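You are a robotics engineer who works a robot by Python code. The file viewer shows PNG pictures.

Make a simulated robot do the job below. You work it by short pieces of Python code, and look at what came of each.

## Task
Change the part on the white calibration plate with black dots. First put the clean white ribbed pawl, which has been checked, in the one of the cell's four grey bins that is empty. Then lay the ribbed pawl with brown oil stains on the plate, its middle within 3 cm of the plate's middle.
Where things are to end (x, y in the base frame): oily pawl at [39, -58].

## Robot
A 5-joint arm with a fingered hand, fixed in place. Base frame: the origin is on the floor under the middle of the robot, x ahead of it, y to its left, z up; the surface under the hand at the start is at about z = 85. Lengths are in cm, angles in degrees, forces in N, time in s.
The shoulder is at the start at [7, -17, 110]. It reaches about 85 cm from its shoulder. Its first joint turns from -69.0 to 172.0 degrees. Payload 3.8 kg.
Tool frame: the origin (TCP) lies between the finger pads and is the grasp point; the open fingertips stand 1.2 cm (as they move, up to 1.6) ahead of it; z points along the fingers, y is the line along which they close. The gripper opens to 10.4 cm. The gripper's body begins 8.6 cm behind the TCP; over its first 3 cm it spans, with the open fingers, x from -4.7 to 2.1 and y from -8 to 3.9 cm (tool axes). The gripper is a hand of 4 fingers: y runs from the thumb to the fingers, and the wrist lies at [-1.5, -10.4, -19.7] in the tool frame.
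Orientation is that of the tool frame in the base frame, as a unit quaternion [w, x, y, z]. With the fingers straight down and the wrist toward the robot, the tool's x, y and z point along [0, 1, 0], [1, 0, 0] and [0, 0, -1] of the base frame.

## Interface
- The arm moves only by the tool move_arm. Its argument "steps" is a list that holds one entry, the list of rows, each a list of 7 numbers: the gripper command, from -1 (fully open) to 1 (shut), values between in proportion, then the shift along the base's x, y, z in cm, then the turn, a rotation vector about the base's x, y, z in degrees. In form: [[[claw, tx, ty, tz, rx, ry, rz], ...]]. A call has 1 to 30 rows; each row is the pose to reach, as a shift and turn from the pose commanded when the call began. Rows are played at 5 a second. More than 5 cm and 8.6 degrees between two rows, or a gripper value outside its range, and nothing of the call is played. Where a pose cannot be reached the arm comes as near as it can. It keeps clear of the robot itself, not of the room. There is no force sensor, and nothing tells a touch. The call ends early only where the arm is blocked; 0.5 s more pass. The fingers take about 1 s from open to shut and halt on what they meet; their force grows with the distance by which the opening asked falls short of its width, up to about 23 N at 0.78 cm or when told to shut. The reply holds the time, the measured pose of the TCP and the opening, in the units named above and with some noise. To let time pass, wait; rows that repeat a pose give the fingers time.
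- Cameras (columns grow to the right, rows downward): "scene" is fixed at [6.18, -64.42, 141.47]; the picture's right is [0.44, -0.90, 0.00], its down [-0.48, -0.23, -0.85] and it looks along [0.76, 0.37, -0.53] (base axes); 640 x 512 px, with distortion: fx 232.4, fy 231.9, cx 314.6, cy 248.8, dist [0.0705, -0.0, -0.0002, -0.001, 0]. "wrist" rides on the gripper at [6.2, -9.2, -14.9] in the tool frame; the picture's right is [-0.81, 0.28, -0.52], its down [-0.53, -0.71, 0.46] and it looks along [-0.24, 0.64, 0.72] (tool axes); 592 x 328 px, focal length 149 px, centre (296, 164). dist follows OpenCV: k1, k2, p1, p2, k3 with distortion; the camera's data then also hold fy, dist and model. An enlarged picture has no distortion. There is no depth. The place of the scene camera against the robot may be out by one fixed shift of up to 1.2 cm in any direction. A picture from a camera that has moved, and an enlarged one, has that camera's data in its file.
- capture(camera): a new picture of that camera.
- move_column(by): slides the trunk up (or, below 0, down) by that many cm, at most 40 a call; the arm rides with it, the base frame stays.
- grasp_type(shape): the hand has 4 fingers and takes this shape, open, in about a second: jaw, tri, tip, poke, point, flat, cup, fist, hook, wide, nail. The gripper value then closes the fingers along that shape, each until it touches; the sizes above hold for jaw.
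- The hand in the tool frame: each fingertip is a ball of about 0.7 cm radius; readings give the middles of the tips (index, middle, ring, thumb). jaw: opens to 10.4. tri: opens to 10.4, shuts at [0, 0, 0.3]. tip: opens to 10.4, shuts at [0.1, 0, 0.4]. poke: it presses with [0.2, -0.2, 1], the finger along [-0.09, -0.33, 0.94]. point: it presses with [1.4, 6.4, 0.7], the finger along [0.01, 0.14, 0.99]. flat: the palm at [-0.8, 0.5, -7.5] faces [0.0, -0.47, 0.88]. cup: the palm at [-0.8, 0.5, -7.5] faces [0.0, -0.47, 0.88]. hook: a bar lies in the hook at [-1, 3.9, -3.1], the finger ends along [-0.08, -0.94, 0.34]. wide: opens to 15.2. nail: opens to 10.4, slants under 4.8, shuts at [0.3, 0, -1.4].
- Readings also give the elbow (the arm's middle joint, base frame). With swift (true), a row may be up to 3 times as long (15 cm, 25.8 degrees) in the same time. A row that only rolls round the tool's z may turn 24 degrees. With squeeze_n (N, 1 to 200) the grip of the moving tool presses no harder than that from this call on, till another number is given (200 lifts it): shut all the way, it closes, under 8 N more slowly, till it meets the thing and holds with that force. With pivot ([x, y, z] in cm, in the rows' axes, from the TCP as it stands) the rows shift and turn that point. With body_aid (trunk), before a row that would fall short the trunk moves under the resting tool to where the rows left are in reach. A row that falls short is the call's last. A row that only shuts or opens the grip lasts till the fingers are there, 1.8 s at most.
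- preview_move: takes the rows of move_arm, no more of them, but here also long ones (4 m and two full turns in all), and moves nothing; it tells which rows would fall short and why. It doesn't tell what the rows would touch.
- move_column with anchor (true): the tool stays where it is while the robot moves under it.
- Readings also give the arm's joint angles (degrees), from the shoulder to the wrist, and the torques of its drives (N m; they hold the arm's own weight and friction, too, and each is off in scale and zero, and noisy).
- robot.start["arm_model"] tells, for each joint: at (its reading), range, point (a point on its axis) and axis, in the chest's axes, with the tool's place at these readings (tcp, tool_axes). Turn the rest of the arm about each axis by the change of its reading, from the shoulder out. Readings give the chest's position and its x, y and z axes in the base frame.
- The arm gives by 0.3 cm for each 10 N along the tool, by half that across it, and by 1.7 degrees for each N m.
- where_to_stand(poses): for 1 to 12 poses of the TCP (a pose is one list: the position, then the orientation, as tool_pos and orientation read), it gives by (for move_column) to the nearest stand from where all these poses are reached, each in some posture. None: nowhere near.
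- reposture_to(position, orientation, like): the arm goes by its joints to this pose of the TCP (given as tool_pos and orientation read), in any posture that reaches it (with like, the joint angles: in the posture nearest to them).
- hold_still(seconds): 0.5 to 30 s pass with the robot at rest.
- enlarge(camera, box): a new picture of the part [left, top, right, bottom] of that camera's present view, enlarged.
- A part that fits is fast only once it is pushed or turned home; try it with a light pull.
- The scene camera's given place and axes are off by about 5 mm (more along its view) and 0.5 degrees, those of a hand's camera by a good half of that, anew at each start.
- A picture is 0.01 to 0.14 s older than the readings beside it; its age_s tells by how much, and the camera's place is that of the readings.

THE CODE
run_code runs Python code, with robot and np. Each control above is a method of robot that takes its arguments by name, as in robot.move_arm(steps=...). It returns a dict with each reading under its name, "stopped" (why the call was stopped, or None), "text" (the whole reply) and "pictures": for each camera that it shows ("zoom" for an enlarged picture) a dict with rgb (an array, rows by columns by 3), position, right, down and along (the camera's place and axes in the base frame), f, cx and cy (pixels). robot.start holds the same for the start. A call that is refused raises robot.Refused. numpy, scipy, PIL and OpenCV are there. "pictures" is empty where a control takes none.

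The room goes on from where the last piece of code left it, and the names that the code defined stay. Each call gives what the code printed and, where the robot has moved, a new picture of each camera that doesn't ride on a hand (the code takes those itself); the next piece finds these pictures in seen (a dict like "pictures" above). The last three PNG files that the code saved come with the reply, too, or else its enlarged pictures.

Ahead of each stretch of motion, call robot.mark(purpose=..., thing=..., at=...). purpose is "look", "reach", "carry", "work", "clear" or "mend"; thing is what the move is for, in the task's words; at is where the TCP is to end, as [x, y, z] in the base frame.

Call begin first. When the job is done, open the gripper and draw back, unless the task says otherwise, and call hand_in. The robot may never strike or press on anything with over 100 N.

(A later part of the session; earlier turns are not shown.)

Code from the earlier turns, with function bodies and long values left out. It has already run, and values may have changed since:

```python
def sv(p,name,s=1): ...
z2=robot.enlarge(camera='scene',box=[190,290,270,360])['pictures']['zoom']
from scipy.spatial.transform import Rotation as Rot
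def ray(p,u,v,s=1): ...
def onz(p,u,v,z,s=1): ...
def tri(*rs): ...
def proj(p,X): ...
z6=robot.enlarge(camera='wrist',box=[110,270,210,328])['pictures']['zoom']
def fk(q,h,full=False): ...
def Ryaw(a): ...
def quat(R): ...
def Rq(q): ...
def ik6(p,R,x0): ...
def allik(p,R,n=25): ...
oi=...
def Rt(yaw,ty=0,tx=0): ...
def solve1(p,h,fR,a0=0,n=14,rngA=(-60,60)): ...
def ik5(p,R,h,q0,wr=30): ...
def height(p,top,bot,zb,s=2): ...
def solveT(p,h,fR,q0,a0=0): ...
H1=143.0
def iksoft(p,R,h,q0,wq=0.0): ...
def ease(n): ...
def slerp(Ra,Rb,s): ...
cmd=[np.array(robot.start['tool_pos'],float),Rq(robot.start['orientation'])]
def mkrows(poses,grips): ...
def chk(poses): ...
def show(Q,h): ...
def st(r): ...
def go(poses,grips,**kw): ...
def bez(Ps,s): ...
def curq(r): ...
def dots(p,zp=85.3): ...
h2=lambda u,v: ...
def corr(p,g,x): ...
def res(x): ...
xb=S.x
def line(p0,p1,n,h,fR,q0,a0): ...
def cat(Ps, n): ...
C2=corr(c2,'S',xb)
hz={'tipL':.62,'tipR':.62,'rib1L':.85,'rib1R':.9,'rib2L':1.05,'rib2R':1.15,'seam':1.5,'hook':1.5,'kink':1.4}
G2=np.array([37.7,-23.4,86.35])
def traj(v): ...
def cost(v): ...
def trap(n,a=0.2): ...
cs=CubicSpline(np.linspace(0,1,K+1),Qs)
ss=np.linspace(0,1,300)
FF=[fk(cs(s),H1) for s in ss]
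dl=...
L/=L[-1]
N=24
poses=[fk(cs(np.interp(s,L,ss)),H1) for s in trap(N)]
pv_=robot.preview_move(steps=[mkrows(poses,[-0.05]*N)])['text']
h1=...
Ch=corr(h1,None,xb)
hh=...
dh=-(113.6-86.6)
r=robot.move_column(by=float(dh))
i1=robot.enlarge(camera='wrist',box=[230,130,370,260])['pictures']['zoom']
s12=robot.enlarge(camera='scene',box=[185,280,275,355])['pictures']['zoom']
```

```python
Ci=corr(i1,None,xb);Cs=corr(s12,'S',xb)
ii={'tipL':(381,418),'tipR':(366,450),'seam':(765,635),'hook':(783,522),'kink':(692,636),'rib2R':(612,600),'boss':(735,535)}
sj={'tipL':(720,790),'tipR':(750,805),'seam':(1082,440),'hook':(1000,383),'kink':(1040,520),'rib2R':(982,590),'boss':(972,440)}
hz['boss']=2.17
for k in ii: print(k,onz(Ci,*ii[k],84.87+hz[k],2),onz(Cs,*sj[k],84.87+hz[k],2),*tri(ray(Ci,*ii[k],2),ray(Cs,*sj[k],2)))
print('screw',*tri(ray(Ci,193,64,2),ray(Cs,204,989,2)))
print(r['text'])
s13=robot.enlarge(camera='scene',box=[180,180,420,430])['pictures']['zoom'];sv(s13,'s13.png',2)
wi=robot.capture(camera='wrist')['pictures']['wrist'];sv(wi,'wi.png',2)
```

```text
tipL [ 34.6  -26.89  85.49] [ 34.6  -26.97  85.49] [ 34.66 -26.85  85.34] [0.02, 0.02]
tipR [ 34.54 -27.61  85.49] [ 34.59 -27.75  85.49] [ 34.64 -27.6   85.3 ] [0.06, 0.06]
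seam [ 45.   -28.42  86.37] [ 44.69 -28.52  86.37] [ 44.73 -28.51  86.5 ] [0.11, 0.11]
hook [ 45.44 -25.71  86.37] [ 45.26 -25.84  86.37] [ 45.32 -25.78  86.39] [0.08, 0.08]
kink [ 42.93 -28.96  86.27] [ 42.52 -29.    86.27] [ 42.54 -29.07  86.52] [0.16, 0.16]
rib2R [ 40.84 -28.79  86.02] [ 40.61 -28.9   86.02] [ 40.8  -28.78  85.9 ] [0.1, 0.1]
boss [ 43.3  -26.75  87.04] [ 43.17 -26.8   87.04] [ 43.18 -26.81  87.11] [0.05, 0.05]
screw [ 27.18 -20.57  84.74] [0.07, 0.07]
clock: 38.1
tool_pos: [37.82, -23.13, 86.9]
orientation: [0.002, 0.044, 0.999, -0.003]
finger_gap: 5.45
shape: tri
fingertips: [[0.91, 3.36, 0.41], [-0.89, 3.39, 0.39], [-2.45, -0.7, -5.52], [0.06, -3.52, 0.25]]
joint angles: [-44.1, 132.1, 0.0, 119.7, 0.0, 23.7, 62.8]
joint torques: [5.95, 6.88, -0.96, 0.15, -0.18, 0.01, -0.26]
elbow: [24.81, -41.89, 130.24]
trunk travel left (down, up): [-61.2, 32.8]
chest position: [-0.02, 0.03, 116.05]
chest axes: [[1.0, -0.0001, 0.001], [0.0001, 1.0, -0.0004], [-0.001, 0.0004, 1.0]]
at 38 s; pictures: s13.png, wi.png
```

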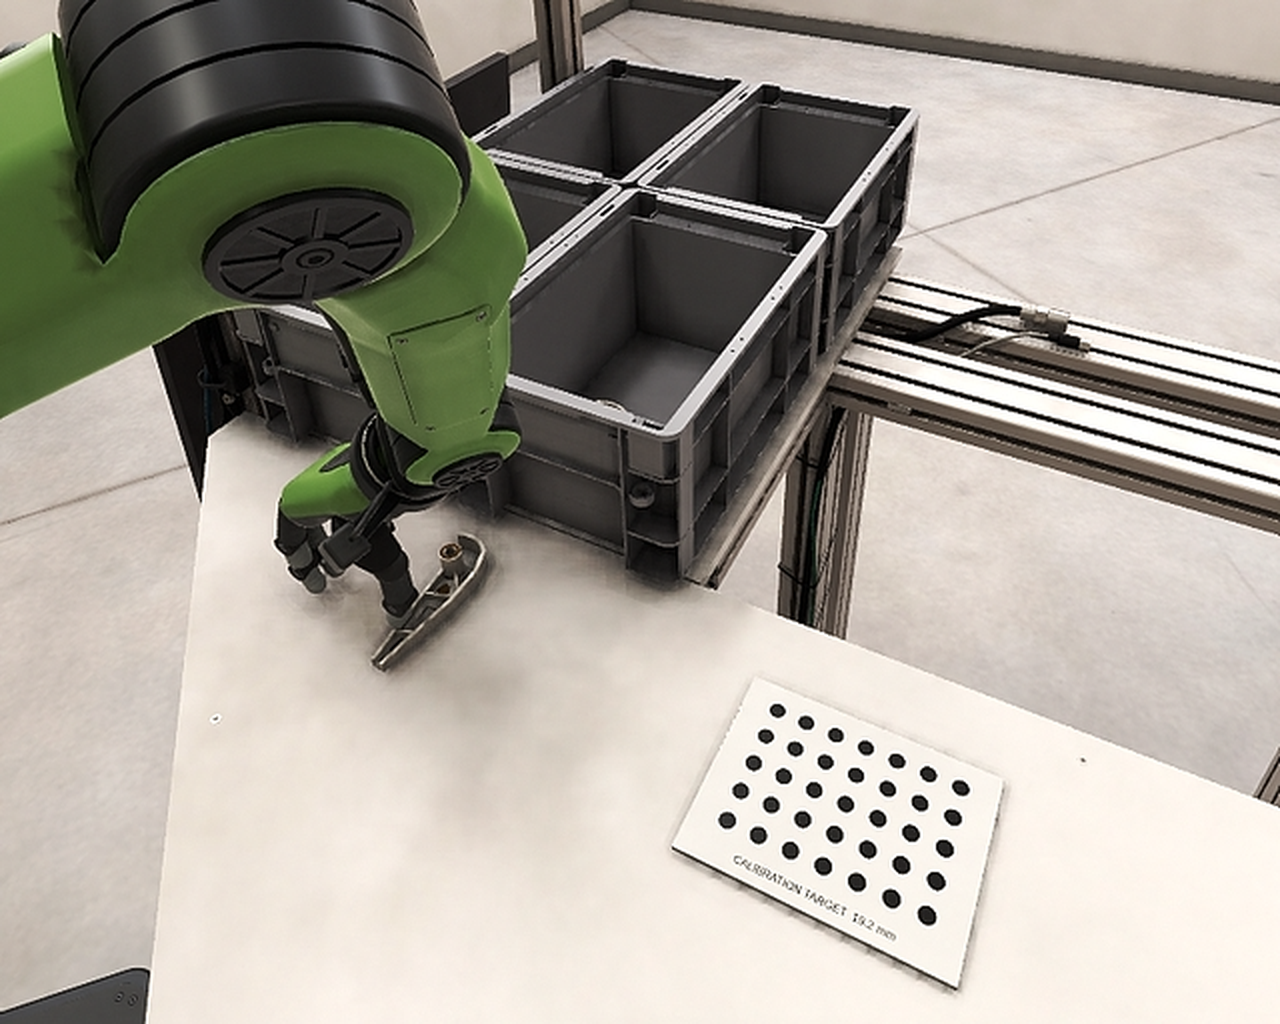

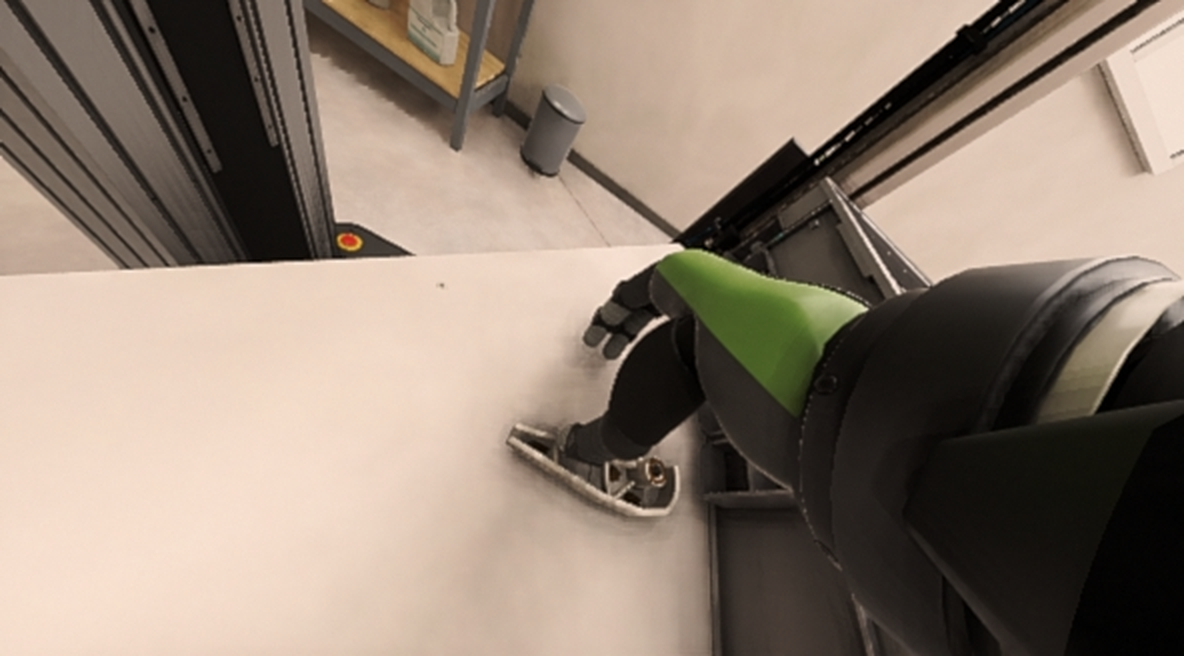

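```python
Hc=116.05
G3=np.array([40.7,-27.85,86.35])
qg3,a3,e=solveT(G3,Hc,lambda a:Rt(88,a),curq(r),0);print(qg3,a3,e,fk(qg3,Hc,True)[2])
N=9
PP=cat([cmd[0],cmd[0]+[0,0,4.2],G3+[0,0,4.2],G3],N)
poses=[];q=curq(r);a=0
for p,s in zip(PP,ease(N)):
    q,a,e=solveT(p,Hc,lambda a:Rt(85+3*s,a),q,a);poses.append(fk(q,Hc));print(p,q.round(0),round(a,1),round(e,3))
print(chk(poses));print(robot.preview_move(steps=[mkrows(poses,[-0.05]*N)])['text'])
```

```text
[-47.15 131.07 107.29  35.63  57.83] -0.3364859980425211 6.042667509475566e-14 [[  7.04 -10.02 116.06]
 [  7.04 -16.94 116.06]
 [ 25.41 -42.54 129.06]
 [ 41.72 -38.33 106.08]
 [ 41.86 -35.03 101.69]]
[ 37.71 -23.41  86.73] [-45. 132. 119.  25.  63.] 0.8 0.0
[ 37.78 -23.52  87.54] [-44. 133. 117.  29.  65.] 3.2 0.0
[ 38.09 -23.98  88.63] [-44. 135. 114.  34.  68.] 6.0 0.0
[ 38.78 -25.    89.44] [-44. 136. 111.  40.  69.] 8.1 0.0
[ 39.64 -26.28  89.4 ] [-45. 135. 107.  43.  68.] 8.1 0.0
[ 40.31 -27.28  88.56] [-46. 134. 105.  42.  65.] 6.0 0.0
[ 40.62 -27.73  87.46] [-47. 133. 106.  40.  62.] 3.1 0.0
[ 40.69 -27.84  86.65] [-47. 132. 107.  37.  59.] 0.6 0.0
[ 40.7  -27.85  86.35] [-47. 131. 107.  36.  58.] -0.3 0.0
(np.float64(1.548537368889209), np.float64(2.9670199786407556))
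every row is in reach
fingertips at the last pose, as now bent (base frame): [[39.9, -24.3, 86.1], [41.7, -24.4, 86.1], [43.1, -28.5, 92.0], [40.6, -31.4, 86.2]]
at 38 s; pictures: scene
```

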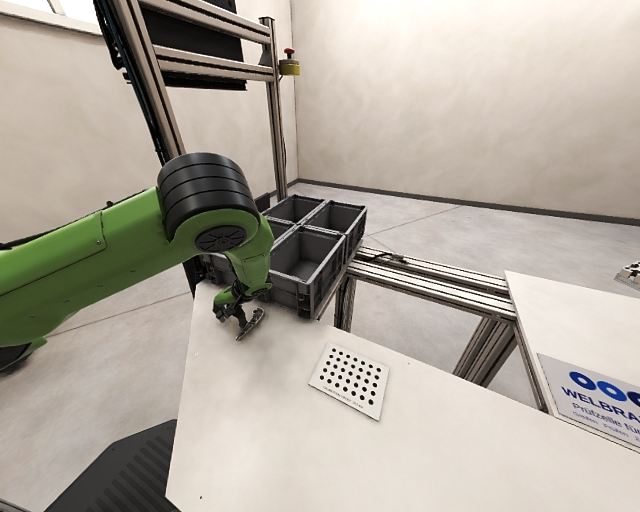

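```python
posesU=[(p,Rt(85+3*s,-1.5*s)) for p,s in zip(PP,ease(N))]
print(chk(posesU));print(robot.preview_move(steps=[mkrows(posesU,[-0.05]*N)])['text'])
for dz in (3,5,8,12):
    print(dz,robot.preview_move(steps=[mkrows([(cmd[0]+[0,0,dz],cmd[1])],[-0.05])])['text'])
```

```text
(np.float64(1.5485373688891584), np.float64(0.5695747282853969))
would fall short: row 2, 3, 4, 5, 6, 7, 8 (row 2: the arm can't take that pose from this posture; short by 0.9 cm and 0.0 degrees; no clear posture reaches the last pose from here; it does with the tool turned by [10.0, -11.0, 0.0] degrees about the base axes; with body_aid the robot looks for a place from which the rows are in reach)
fingertips at the last pose, as now bent (base frame): [[39.9, -24.3, 86.1], [41.7, -24.4, 86.1], [43.0, -28.5, 92.0], [40.6, -31.4, 86.2]]
3 would fall short: row 1 (row 1: the arm can't take that pose from this posture; short by 2.7 cm and 0.0 degrees; no clear posture reaches the last pose from here; with body_aid the robot looks for a place from which the rows are in reach)
fingertips at the last pose, as now bent (base frame): [[37.1, -19.8, 89.2], [38.9, -20.0, 89.2], [40.1, -24.2, 95.1], [37.4, -26.9, 89.3]]
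5 would fall short: row 1 (row 1: the arm can't take that pose from this posture; short by 4.7 cm and 0.0 degrees; the last pose is in reach with the trunk moved by 5.0 cm; with body_aid the robot looks for a place from which the rows are in reach)
fingertips at the last pose, as now bent (base frame): [[37.1, -19.8, 91.2], [38.9, -20.0, 91.2], [40.1, -24.2, 97.1], [37.4, -26.9, 91.3]]
8 would fall short: row 1 (row 1: the arm can't take that pose from this posture; short by 7.7 cm and 0.0 degrees; no clear posture reaches the last pose from here; it does with the tool turned by [1.0, 15.0, 0.0] degrees about the base axes; with body_aid the robot looks for a place from which the rows are in reach)
fingertips at the last pose, as now bent (base frame): [[37.1, -19.8, 94.2], [38.9, -20.0, 94.2], [40.1, -24.2, 100.1], [37.4, -26.9, 94.3]]
12 would fall short: row 1 (row 1: the arm can't take that pose from this posture; short by 11.7 cm and 0.0 degrees; no clear posture reaches the last pose from here; with body_aid the robot looks for a place from which the rows are in reach)
fingertips at the last pose, as now bent (base frame): [[37.1, -19.8, 98.2], [38.9, -20.0, 98.2], [40.1, -24.2, 104.1], [37.4, -26.9, 98.3]]
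at 38 s; pictures: scene
```

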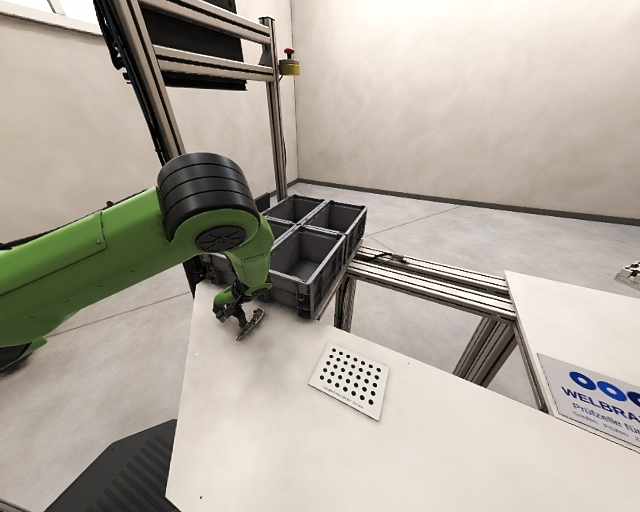

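```python
PP=cat([cmd[0],cmd[0]+[0,0,3.6],G3+[0,0,3.4],G3],N)
poses=[];q=curq(r)
for p,s in zip(PP,ease(N)):
    q=iksoft(p,Rt(85+3*s,-0.35*s),Hc,q);pp,RR,P=fk(q,Hc,True);poses.append((pp,RR))
    th=pp+RR@[0,-3.5,0.35];body=pp+RR@[-4.7,-4,-10.5]
    print(pp,q.round(0),'z',RR[:,2],'thumb',th,'ring',P[4],'body',body)
print(chk(poses));print(robot.preview_move(steps=[mkrows(poses,[-0.05]*N)])['text'])
```

```text
[ 37.71 -23.41  86.7 ] [-45. 132. 119.  25.  62.] z [-0.01  0.01 -1.  ] thumb [ 37.42 -26.89  86.34] ring [ 38.72 -30.72 101.98] body [ 42.13 -27.84  97.15]
[ 37.79 -23.54  87.44] [-44. 132. 117.  29.  63.] z [-0.03  0.02 -1.  ] thumb [ 37.55 -27.02  87.01] ring [ 39.25 -31.1  102.56] body [ 42.52 -28.08  97.7 ]
[ 38.14 -24.04  88.36] [-43. 132. 115.  34.  63.] z [-0.05  0.04 -1.  ] thumb [ 37.95 -27.52  87.87] ring [ 40.08 -31.9  103.28] body [ 43.18 -28.71  98.42]
[ 38.8  -25.03  88.96] [-43. 132. 111.  38.  63.] z [-0.06  0.06 -1.  ] thumb [ 38.65 -28.51  88.41] ring [ 41.   -33.1  103.73] body [ 44.01 -29.8   98.89]
[ 39.6  -26.21  88.91] [-44. 131. 109.  41.  62.] z [-0.06  0.06 -1.  ] thumb [ 39.47 -29.68  88.36] ring [ 41.71 -34.29 103.69] body [ 44.74 -30.96  98.87]
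[ 40.25 -27.18  88.27] [-45. 131. 107.  41.  60.] z [-0.04  0.05 -1.  ] thumb [ 40.13 -30.66  87.76] ring [ 42.08 -35.07 103.19] body [ 45.21 -31.81  98.39]
[ 40.6  -27.7   87.35] [-46. 131. 107.  39.  59.] z [-0.02  0.03 -1.  ] thumb [ 40.48 -31.19  86.91] ring [ 42.09 -35.27 102.47] body [ 45.33 -32.12  97.67]
[ 40.69 -27.84  86.62] [-47. 131. 107.  37.  58.] z [ 0.    0.01 -1.  ] thumb [ 40.57 -31.34  86.25] ring [ 41.94 -35.13 101.9 ] body [ 45.25 -32.07  97.09]
[ 40.7  -27.85  86.35] [-47. 131. 107.  36.  58.] z [ 0.01 -0.   -1.  ] thumb [ 40.58 -31.35  86.  ] ring [ 41.85 -35.03 101.69] body [ 45.19 -32.01  96.88]
(np.float64(1.4170072787532633), np.float64(2.107123552270935))
every row is in reach
fingertips at the last pose, as now bent (base frame): [[39.9, -24.3, 86.1], [41.7, -24.4, 86.1], [43.1, -28.5, 92.0], [40.6, -31.4, 86.2]]
at 38 s; pictures: scene
```

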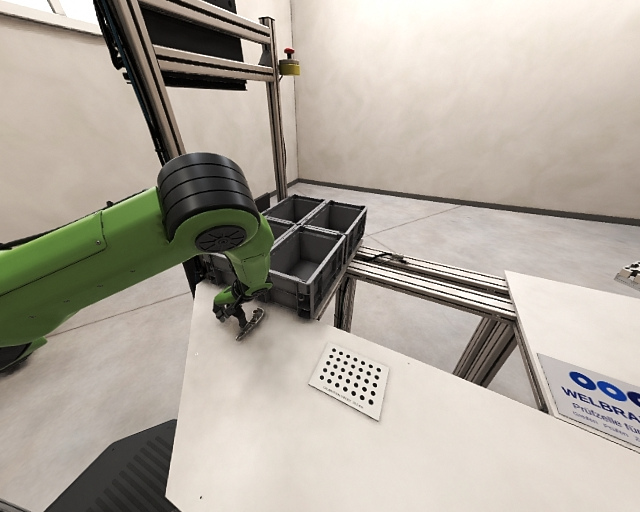

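```python
robot.mark(purpose='mend',thing='ribbed pawl with brown oil stains',at=G3.tolist())
r=go(poses,[-0.05]*N)
i2=robot.enlarge(camera='wrist',box=[230,130,370,260])['pictures']['zoom'];sv(i2,'i2.png',2)
s14=robot.enlarge(camera='scene',box=[205,280,295,355])['pictures']['zoom'];sv(s14,'s14.png',2)
```

```text
{'stopped': None, 'clock': 40.4, 'tool_pos': [40.83, -27.33, 87.24], 'orientation': [0.004, 0.021, 1.0, -0.011], 'finger_gap': 5.47, 'fingertips': [[0.91, 3.36, 0.41], [-0.89, 3.39, 0.39], [-2.45, -0.7, -5.52], [0.17, -3.58, 0.14]], 'joint angles': [-46.4, 132.5, 0.0, 107.9, 0.0, 34.7, 59.4], 'joint torques': [4.14, 6.07, -1.11, -1.74, -0.11, -1.07, -0.54], 'elbow': [25.58, -42.03, 129.89], 'chest position': [-0.18, -0.01, 116.25]}
err [0.13 0.52 0.89] [-1.26 -0.09 -0.41]
at 40 s; pictures: scene, i2.png, s14.png
```

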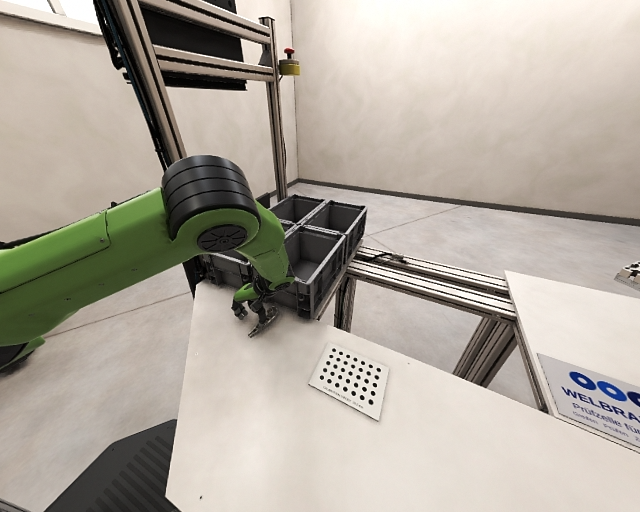

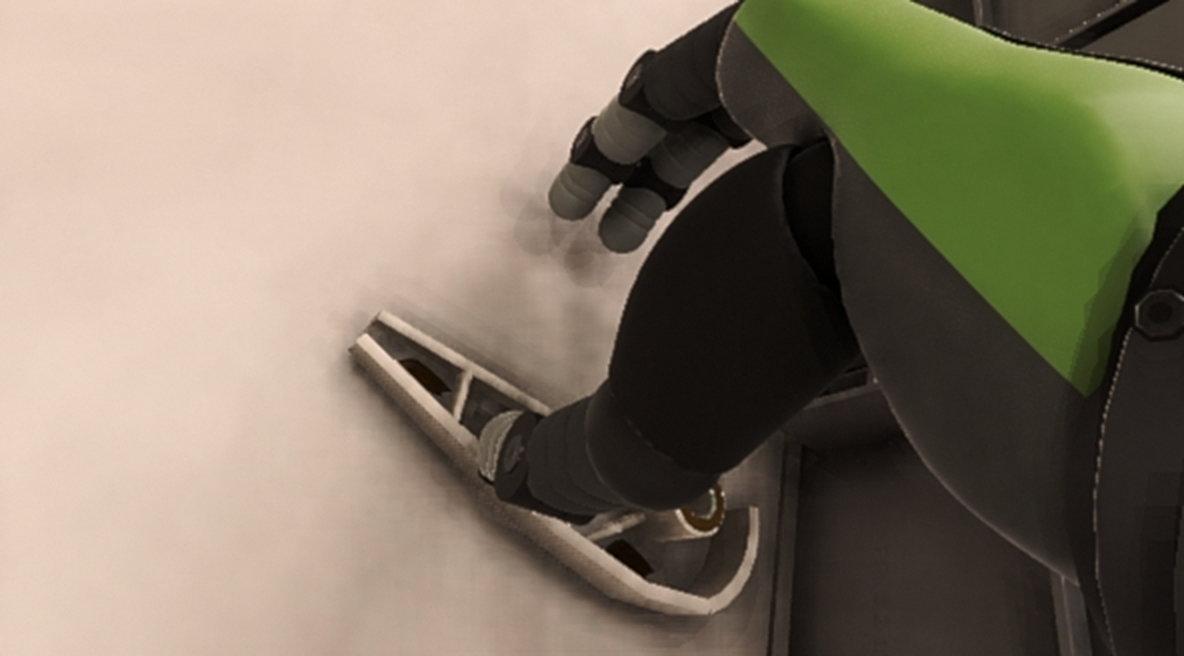

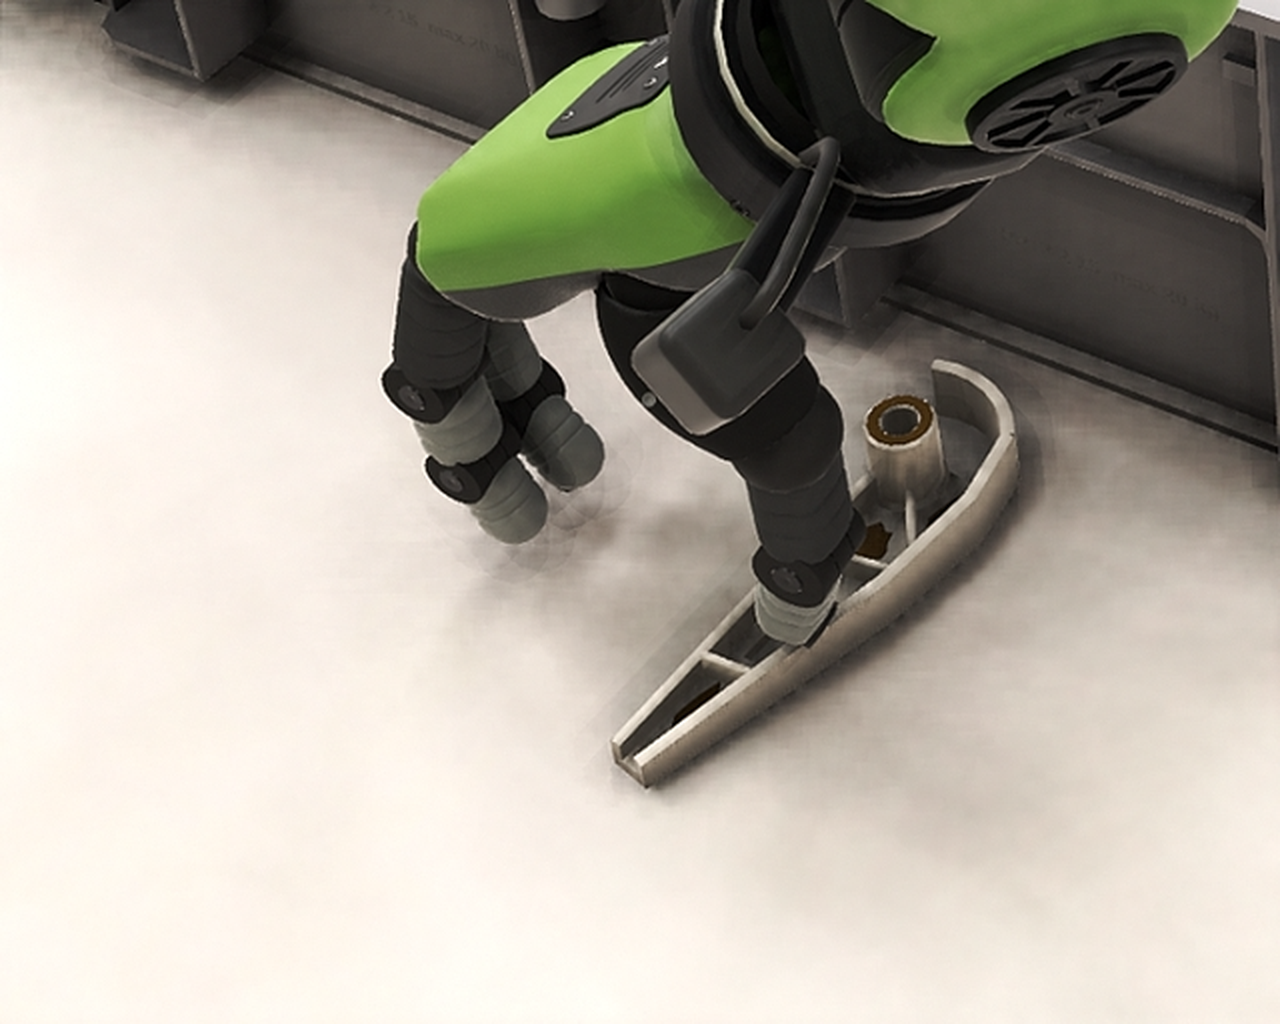

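```python
Ci=corr(i2,None,xb);Cs=corr(s14,'S',xb)
ii={'tipL':(381,316),'tipR':(361,340),'seam':(708,604),'hook':(753,509),'kink':(640,585),'rib1L':(471,368)}
sj={'tipL':(617,740),'tipR':(641,758),'seam':(1006,435),'hook':(936,364),'kink':(962,510),'rib1L':(699,654)}
for k in ii: print(k,onz(Ci,*ii[k],84.87+hz[k],2),onz(Cs,*sj[k],84.87+hz[k],2),*tri(ray(Ci,*ii[k],2),ray(Cs,*sj[k],2)))
print('boss',onz(Cs,898,419,87.05,2))
print(np.array(r['tool_pos'])+np.array(r['fingertips'])@Rq(r['orientation']).T)
s15=robot.enlarge(camera='scene',box=[180,180,420,430])['pictures']['zoom'];sv(s15,'s15.png',2)
wj=robot.capture(camera='wrist')['pictures']['wrist'];sv(wj,'wj.png',2)
```

```text
tipL [ 37.07 -29.11  85.49] [ 36.94 -29.18  85.49] [ 37.13 -28.96  85.15] [0.0, 0.0]
tipR [ 36.9  -29.84  85.49] [ 36.81 -29.89  85.49] [ 36.93 -29.75  85.27] [0.0, 0.0]
seam [ 46.86 -32.12  86.37] [ 46.61 -32.26  86.37] [ 46.83 -32.13  86.25] [0.1, 0.1]
hook [ 47.91 -29.53  86.37] [ 47.68 -29.65  86.37] [ 47.73 -29.62  86.44] [0.09, 0.09]
kink [ 44.96 -32.33  86.27] [ 44.48 -32.53  86.27] [ 44.97 -32.27  85.91] [0.19, 0.19]
rib1L [ 39.51 -29.34  85.72] [ 39.26 -29.47  85.72] [ 39.78 -28.95  84.86] [0.03, 0.03]
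boss [ 45.46 -30.27  87.05]
[[ 40.07 -23.94  86.75]
 [ 41.86 -23.99  86.78]
 [ 43.21 -28.01  92.79]
 [ 40.51 -30.9   87.18]]
at 40 s; pictures: s15.png, wj.png
```

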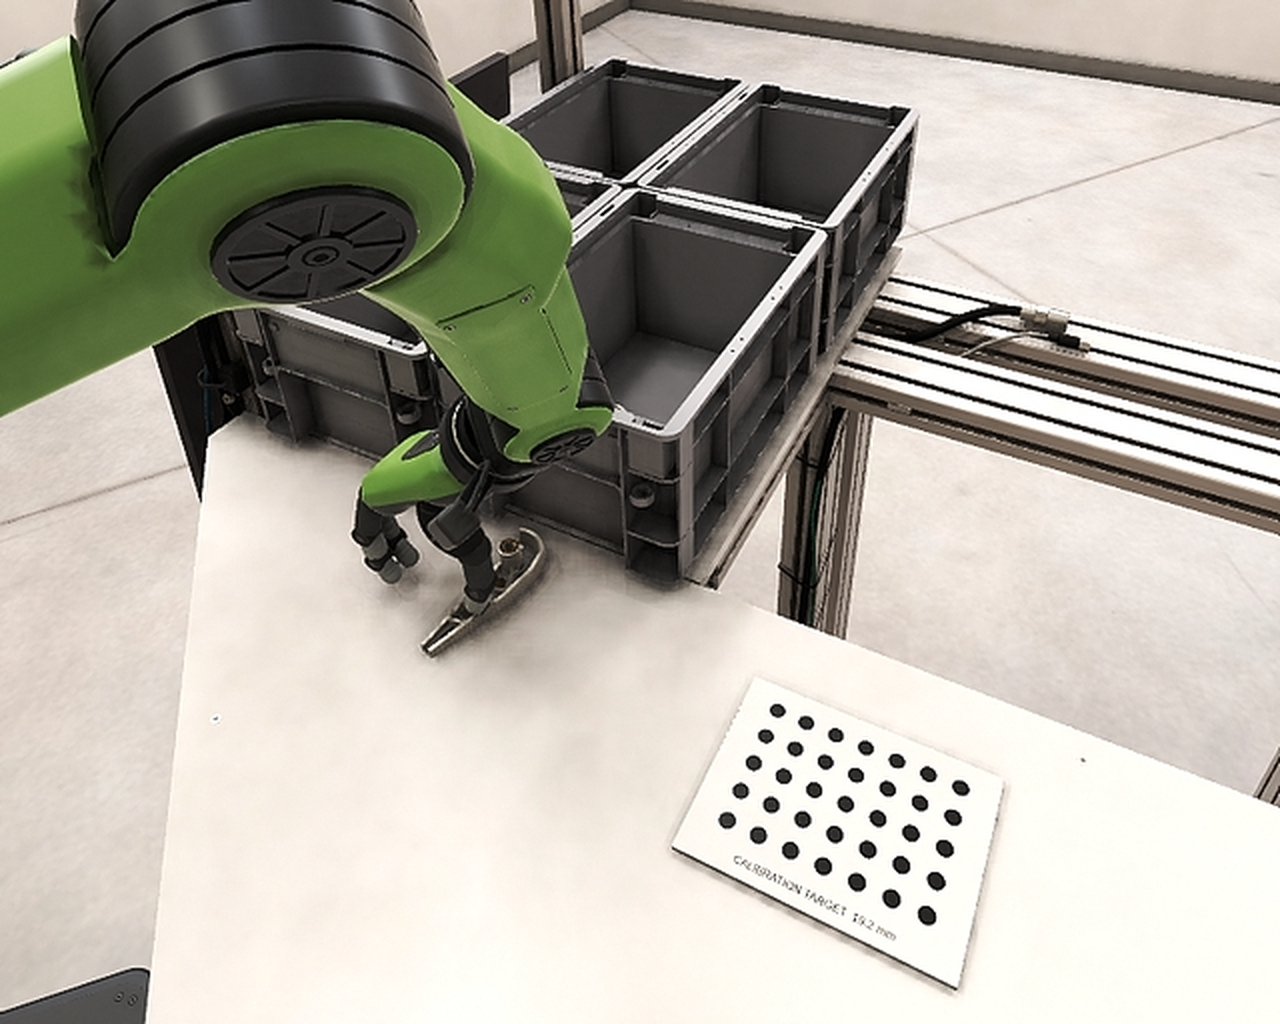

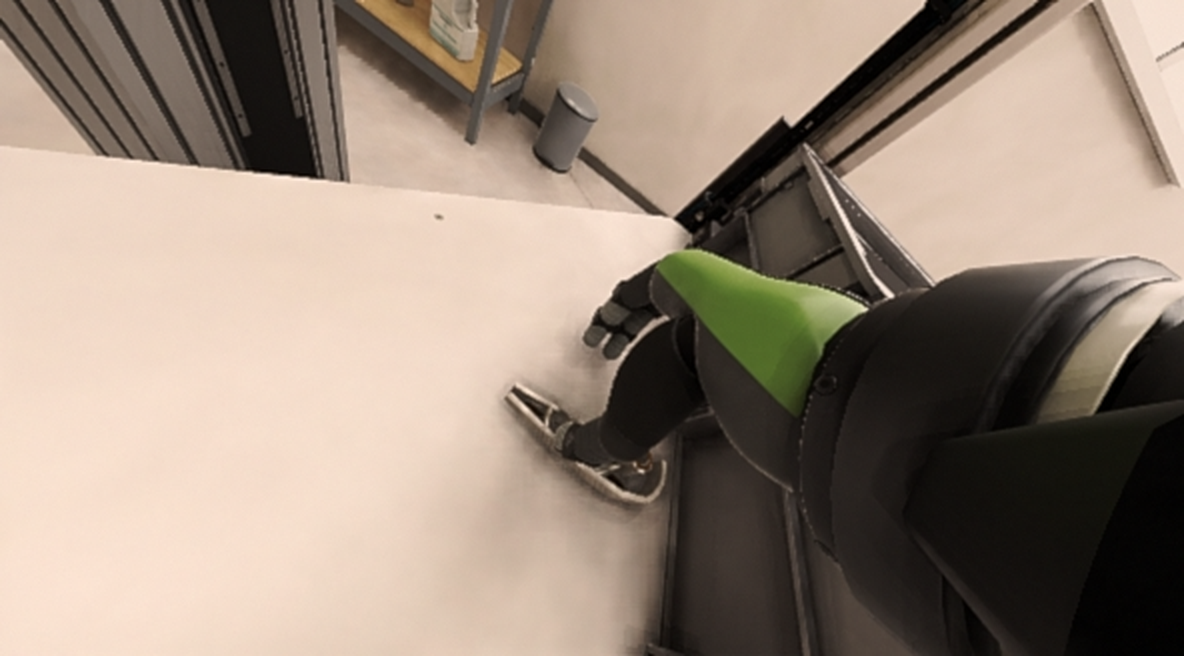

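```python
import time
robot.mark(purpose='mend',thing='ribbed pawl with brown oil stains',at=[40.7,-27.85,90.4])
r=robot.move_column(by=4.0);cmd[0]=cmd[0]+[0,0,4.0];st(r)
box=[225,285,305,350]
a1=robot.enlarge(camera='scene',box=box);t1=a1.get('clock');a1=a1['pictures']['zoom']
time.sleep(1.5)
a2=robot.enlarge(camera='scene',box=box);t2=a2.get('clock');a2=a2['pictures']['zoom']
print(t1,t2)
sv(a1,'a1.png',2);sv(a2,'a2.png',2)
i3=robot.enlarge(camera='wrist',box=[220,170,380,300])['pictures']['zoom'];sv(i3,'i3.png',2)
```

```text
{'stopped': None, 'clock': 41.4, 'tool_pos': [40.76, -27.68, 90.45], 'orientation': [0.002, 0.019, 1.0, 0.001], 'finger_gap': 5.47, 'fingertips': [[0.91, 3.36, 0.41], [-0.89, 3.39, 0.39], [-2.45, -0.7, -5.52], [-0.07, -3.5, 0.38]], 'joint angles': [-46.9, 131.1, 0.0, 107.6, 0.0, 35.5, 58.3], 'joint torques': [9.17, 8.78, -0.35, -1.18, -0.16, 0.35, -0.03], 'elbow': [25.24, -42.37, 133.34], 'chest position': [0.12, -0.06, 120.02]}
err [0.06 0.17 0.1 ] [ 0.12  0.11 -0.18]
None None
at 41 s; pictures: scene, a1.png, a2.png, i3.png
```

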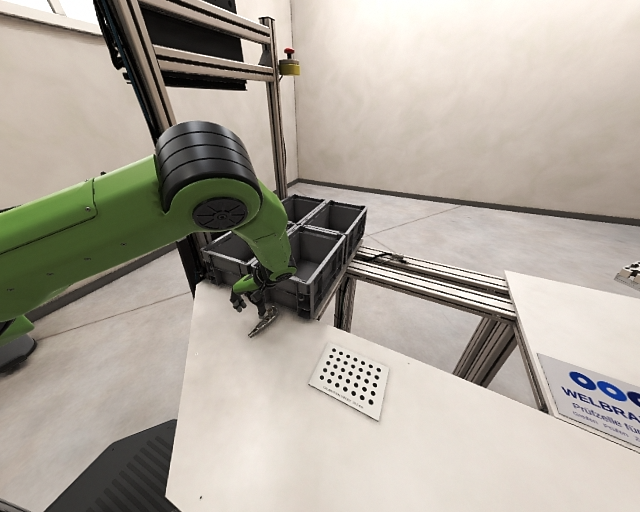

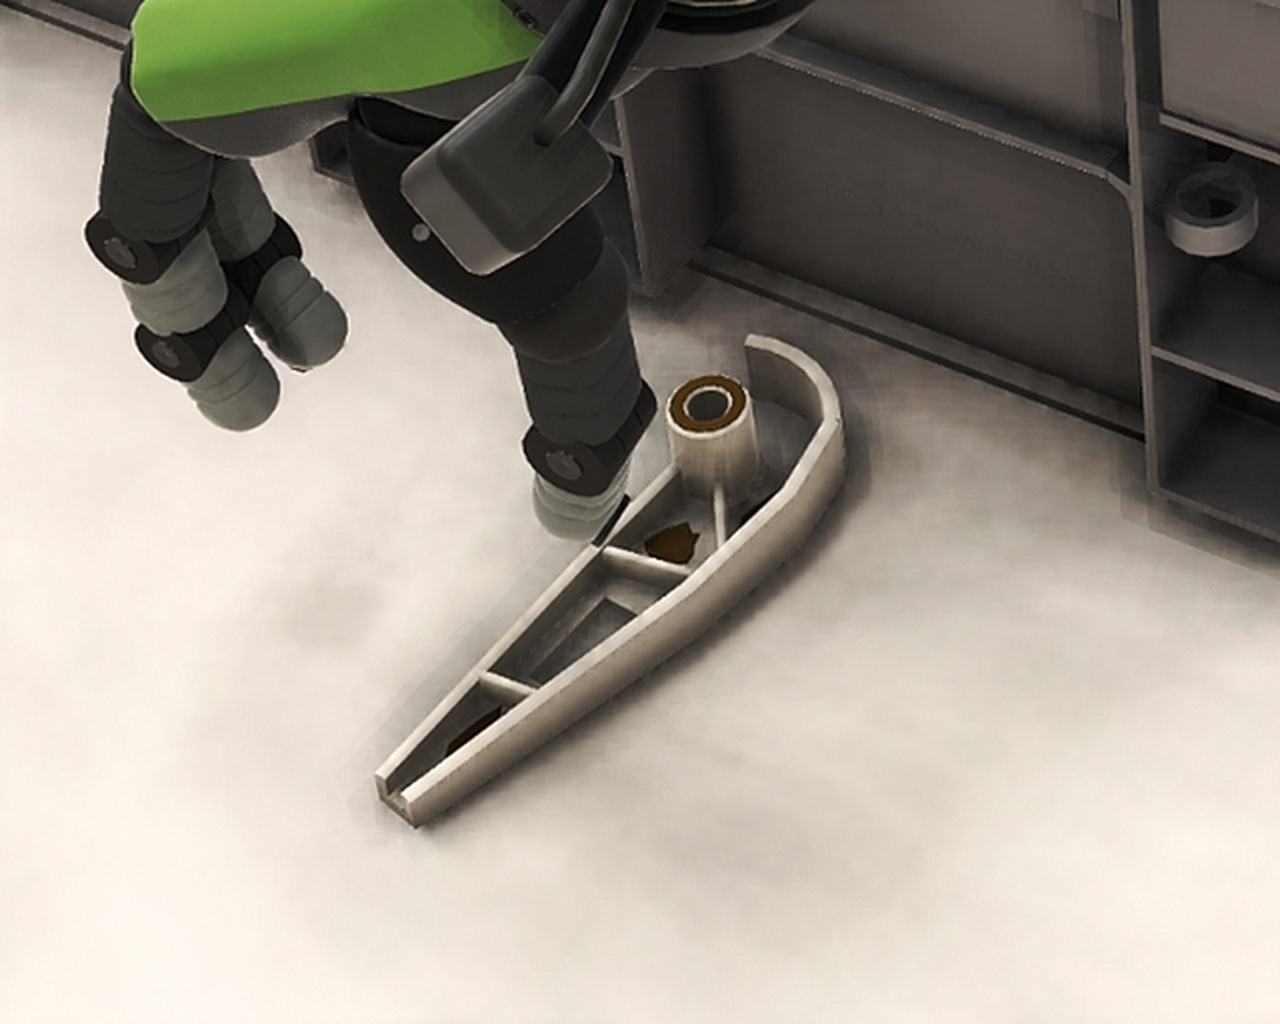

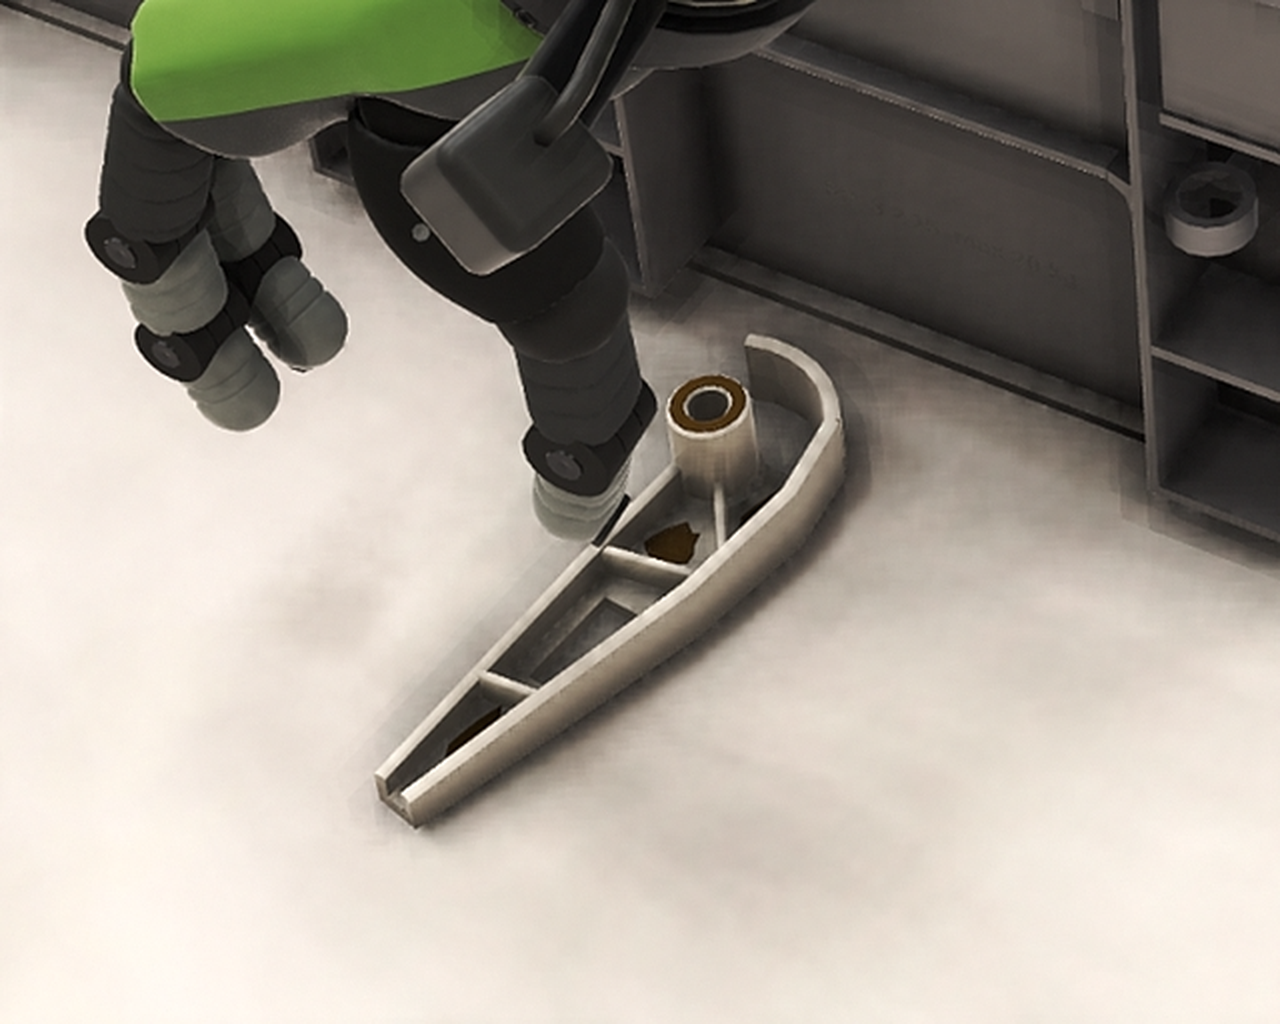

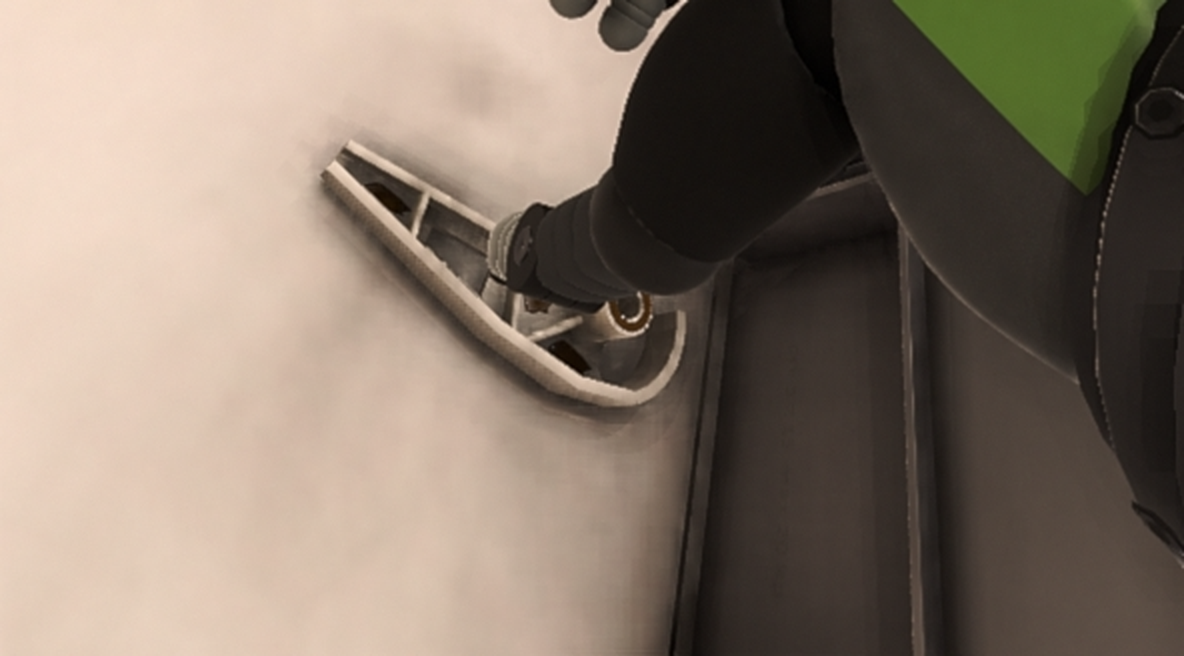

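```python
Ci=corr(i3,None,xb);Cs=corr(a2,'S',xb)
ii={'tipL':(349,145),'tipR':(331,167),'seam':(638,397),'hook':(681,313),'kink':(583,381),'rib1L':(428,189),'rib2R':(510,333),'boss':(630,311)}
sj={'tipL':(380,775),'tipR':(405,793),'seam':(832,420),'hook':(750,339),'kink':(785,490),'rib1L':(478,671),'rib2R':(700,572),'boss':(707,403)}
for k in ii: print(k,onz(Ci,*ii[k],84.87+hz[k],2),onz(Cs,*sj[k],84.87+hz[k],2),*tri(ray(Ci,*ii[k],2),ray(Cs,*sj[k],2)))
print('bin rib foot',onz(Cs,1153,493,85,2),onz(Cs,648,292,85,2))
Hc=120.05
for yaw in (80,82,85):
    q,a,e=solveT(np.array([42.9,-30.9,86.45]),Hc,lambda a:Rt(yaw,a),curq(r),-8);pp,RR,P=fk(q,Hc,True)
    print(yaw,q,a,e,'ring',P[4],'wr',P[3],'body',pp+RR@[-4.7,3.9,-8.6],pp+RR@[-4.7,-4,-12])
```

```text
tipL [ 36.83 -29.14  85.49] [ 36.89 -29.17  85.49] [ 36.83 -29.2   85.58] [0.03, 0.03]
tipR [ 36.66 -29.88  85.49] [ 36.78 -29.81  85.49] [ 36.62 -29.99  85.78] [0.0, 0.0]
seam [ 46.69 -32.16  86.37] [ 46.64 -32.26  86.37] [ 46.88 -32.08  86.07] [0.01, 0.01]
hook [ 47.66 -29.57  86.37] [ 47.68 -29.64  86.37] [ 47.91 -29.44  86.05] [0.01, 0.01]
kink [ 44.98 -32.33  86.27] [ 44.87 -32.37  86.27] [ 45.03 -32.28  86.11] [0.04, 0.04]
rib1L [ 39.26 -29.35  85.72] [ 39.31 -29.46  85.72] [ 39.3  -29.39  85.69] [0.06, 0.06]
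rib2R [ 42.68 -31.92  86.02] [ 42.73 -31.92  86.02] [ 42.68 -31.95  86.07] [0.02, 0.02]
boss [ 45.5  -30.42  87.04] [ 45.46 -30.28  87.04] [ 45.15 -30.59  87.54] [0.04, 0.04]
bin rib foot [ 48.81 -38.04  85.  ] [ 48.86 -26.15  85.  ]
80 [-45.18 110.53 115.17   9.61  35.25] -25.01058607668736 7.072012082034124e-13 ring [ 36.61 -37.03 100.97] wr [ 34.21 -39.97 104.95] body [ 44.19 -27.17  96.23] [ 41.4  -34.7   99.31]
82 [-45.05 109.62 114.96  10.49  32.19] -26.582632023801594 5.435683158618842e-13 ring [ 36.44 -37.19 100.83] wr [ 34.04 -40.2  104.76] body [ 43.79 -27.09  96.24] [ 41.19 -34.7   99.28]
85 [-44.81 107.99 114.62  11.88  27.3 ] -29.21949346768875 7.359098199498599e-13 ring [ 36.12 -37.47 100.56] wr [ 33.7  -40.58 104.39] body [ 43.14 -27.01  96.25] [ 40.8  -34.73  99.22]
at 41 s; pictures: none, as the robot has not moved
```

```python
G4=np.array([42.9,-31.0,86.45]);R4=Rt(80,-9)
x,e=ik6(G4,R4,np.r_[curq(r),118.]);print(x,e)
pp,RR,P=fk(x[:5],x[5],True)
print('ring',P[4],'wr',P[3],'body',pp+RR@[-4.7,3.9,-8.6],pp+RR@[-4.7,-4,-12],'tips',pp+np.array(r['fingertips'])@RR.T)
dz4=Hc-x[5];print(dz4)
q0=iksoft(cmd[0],cmd[1],Hc,curq(r))
N=6
Q=[q0+(x[:5]-q0)*s for s in ease(N)]
poses=[fk(q,Hc) for q in Q]
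for pp,RR in poses: print(pp,'thumb',pp+RR@[0,-3.5,0.36],'mid',pp+RR@[-0.9,3.4,0.4],'body',pp+RR@[-4.7,3.9,-8.6])
print(chk(poses));print(robot.preview_move(steps=[mkrows(poses,[-0.05]*N)])['text'])
```

```text
[-47.15 122.9  106.7   26.17  53.51 118.26] 2.432531773070324e-12
ring [ 40.76 -37.86 101.82] wr [ 39.51 -41.   106.16] body [ 46.82 -27.73  95.68] [ 44.93 -35.42  99.04] tips [[ 42.66 -27.55  85.9 ]
 [ 44.41 -27.82  86.2 ]
 [ 44.31 -31.96  92.29]
 [ 42.42 -34.47  86.09]]
1.793533131707008
[ 40.88 -28.05  90.2 ] thumb [ 40.73 -31.54  89.84] mid [ 41.93 -24.69  89.81] body [ 45.6  -24.36  98.88]
[ 41.32 -28.58  89.8 ] thumb [ 41.1  -32.07  89.44] mid [ 42.48 -25.25  89.45] body [ 45.88 -25.    98.61]
[ 41.89 -29.33  89.29] thumb [ 41.56 -32.82  88.92] mid [ 43.16 -26.05  88.97] body [ 46.23 -25.87  98.25]
[ 42.41 -30.13  88.77] thumb [ 41.97 -33.6   88.41] mid [ 43.81 -26.89  88.49] body [ 46.54 -26.77  97.88]
[ 42.77 -30.75  88.39] thumb [ 42.25 -34.22  88.03] mid [ 44.26 -27.56  88.13] body [ 46.75 -27.46  97.59]
[ 42.9  -31.    88.24] thumb [ 42.35 -34.46  87.89] mid [ 44.43 -27.82  87.99] body [ 46.82 -27.73  97.47]
(np.float64(1.0807846424070895), np.float64(2.905738038446887))
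every row is in reach
fingertips at the last pose, as now bent (base frame): [[42.7, -27.4, 87.8], [44.5, -27.7, 88.1], [44.4, -31.8, 94.2], [42.4, -34.3, 88.1]]
at 41 s; pictures: scene
```

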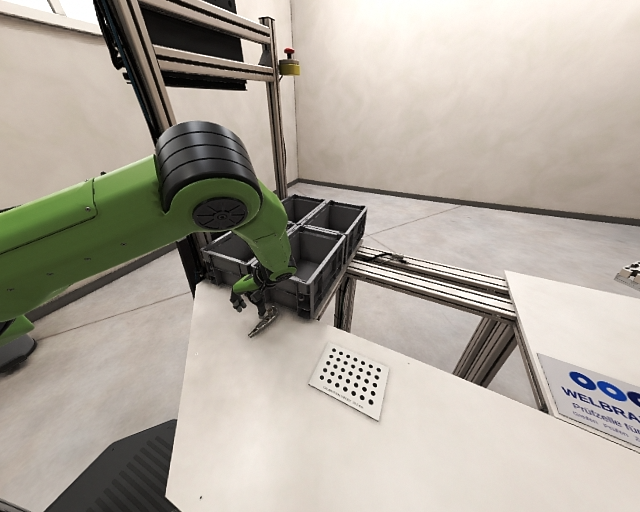

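```python
robot.mark(purpose='mend',thing='ribbed pawl with brown oil stains',at=G4.tolist())
r=go(poses,[-0.05]*N)
a3=robot.enlarge(camera='scene',box=box)['pictures']['zoom'];sv(a3,'a3.png',2)
i4=robot.enlarge(camera='wrist',box=[230,130,370,260])['pictures']['zoom'];sv(i4,'i4.png',2)
```

```text
{'stopped': None, 'clock': 43.1, 'tool_pos': [42.97, -30.97, 88.49], 'orientation': [0.078, 0.088, 0.993, -0.008], 'finger_gap': 5.47, 'fingertips': [[0.91, 3.36, 0.41], [-0.89, 3.39, 0.39], [-2.45, -0.7, -5.52], [-0.07, -3.5, 0.38]], 'joint angles': [-46.9, 123.3, 0.0, 107.0, 0.0, 25.9, 54.0], 'joint torques': [7.31, 9.27, -0.37, -1.29, -0.13, 0.3, -0.09], 'elbow': [22.58, -45.21, 130.75], 'chest position': [0.07, -0.02, 120.05]}
err [0.07 0.03 0.25] [-0.12  0.03 -0.14]
at 43 s; pictures: scene, a3.png, i4.png
```

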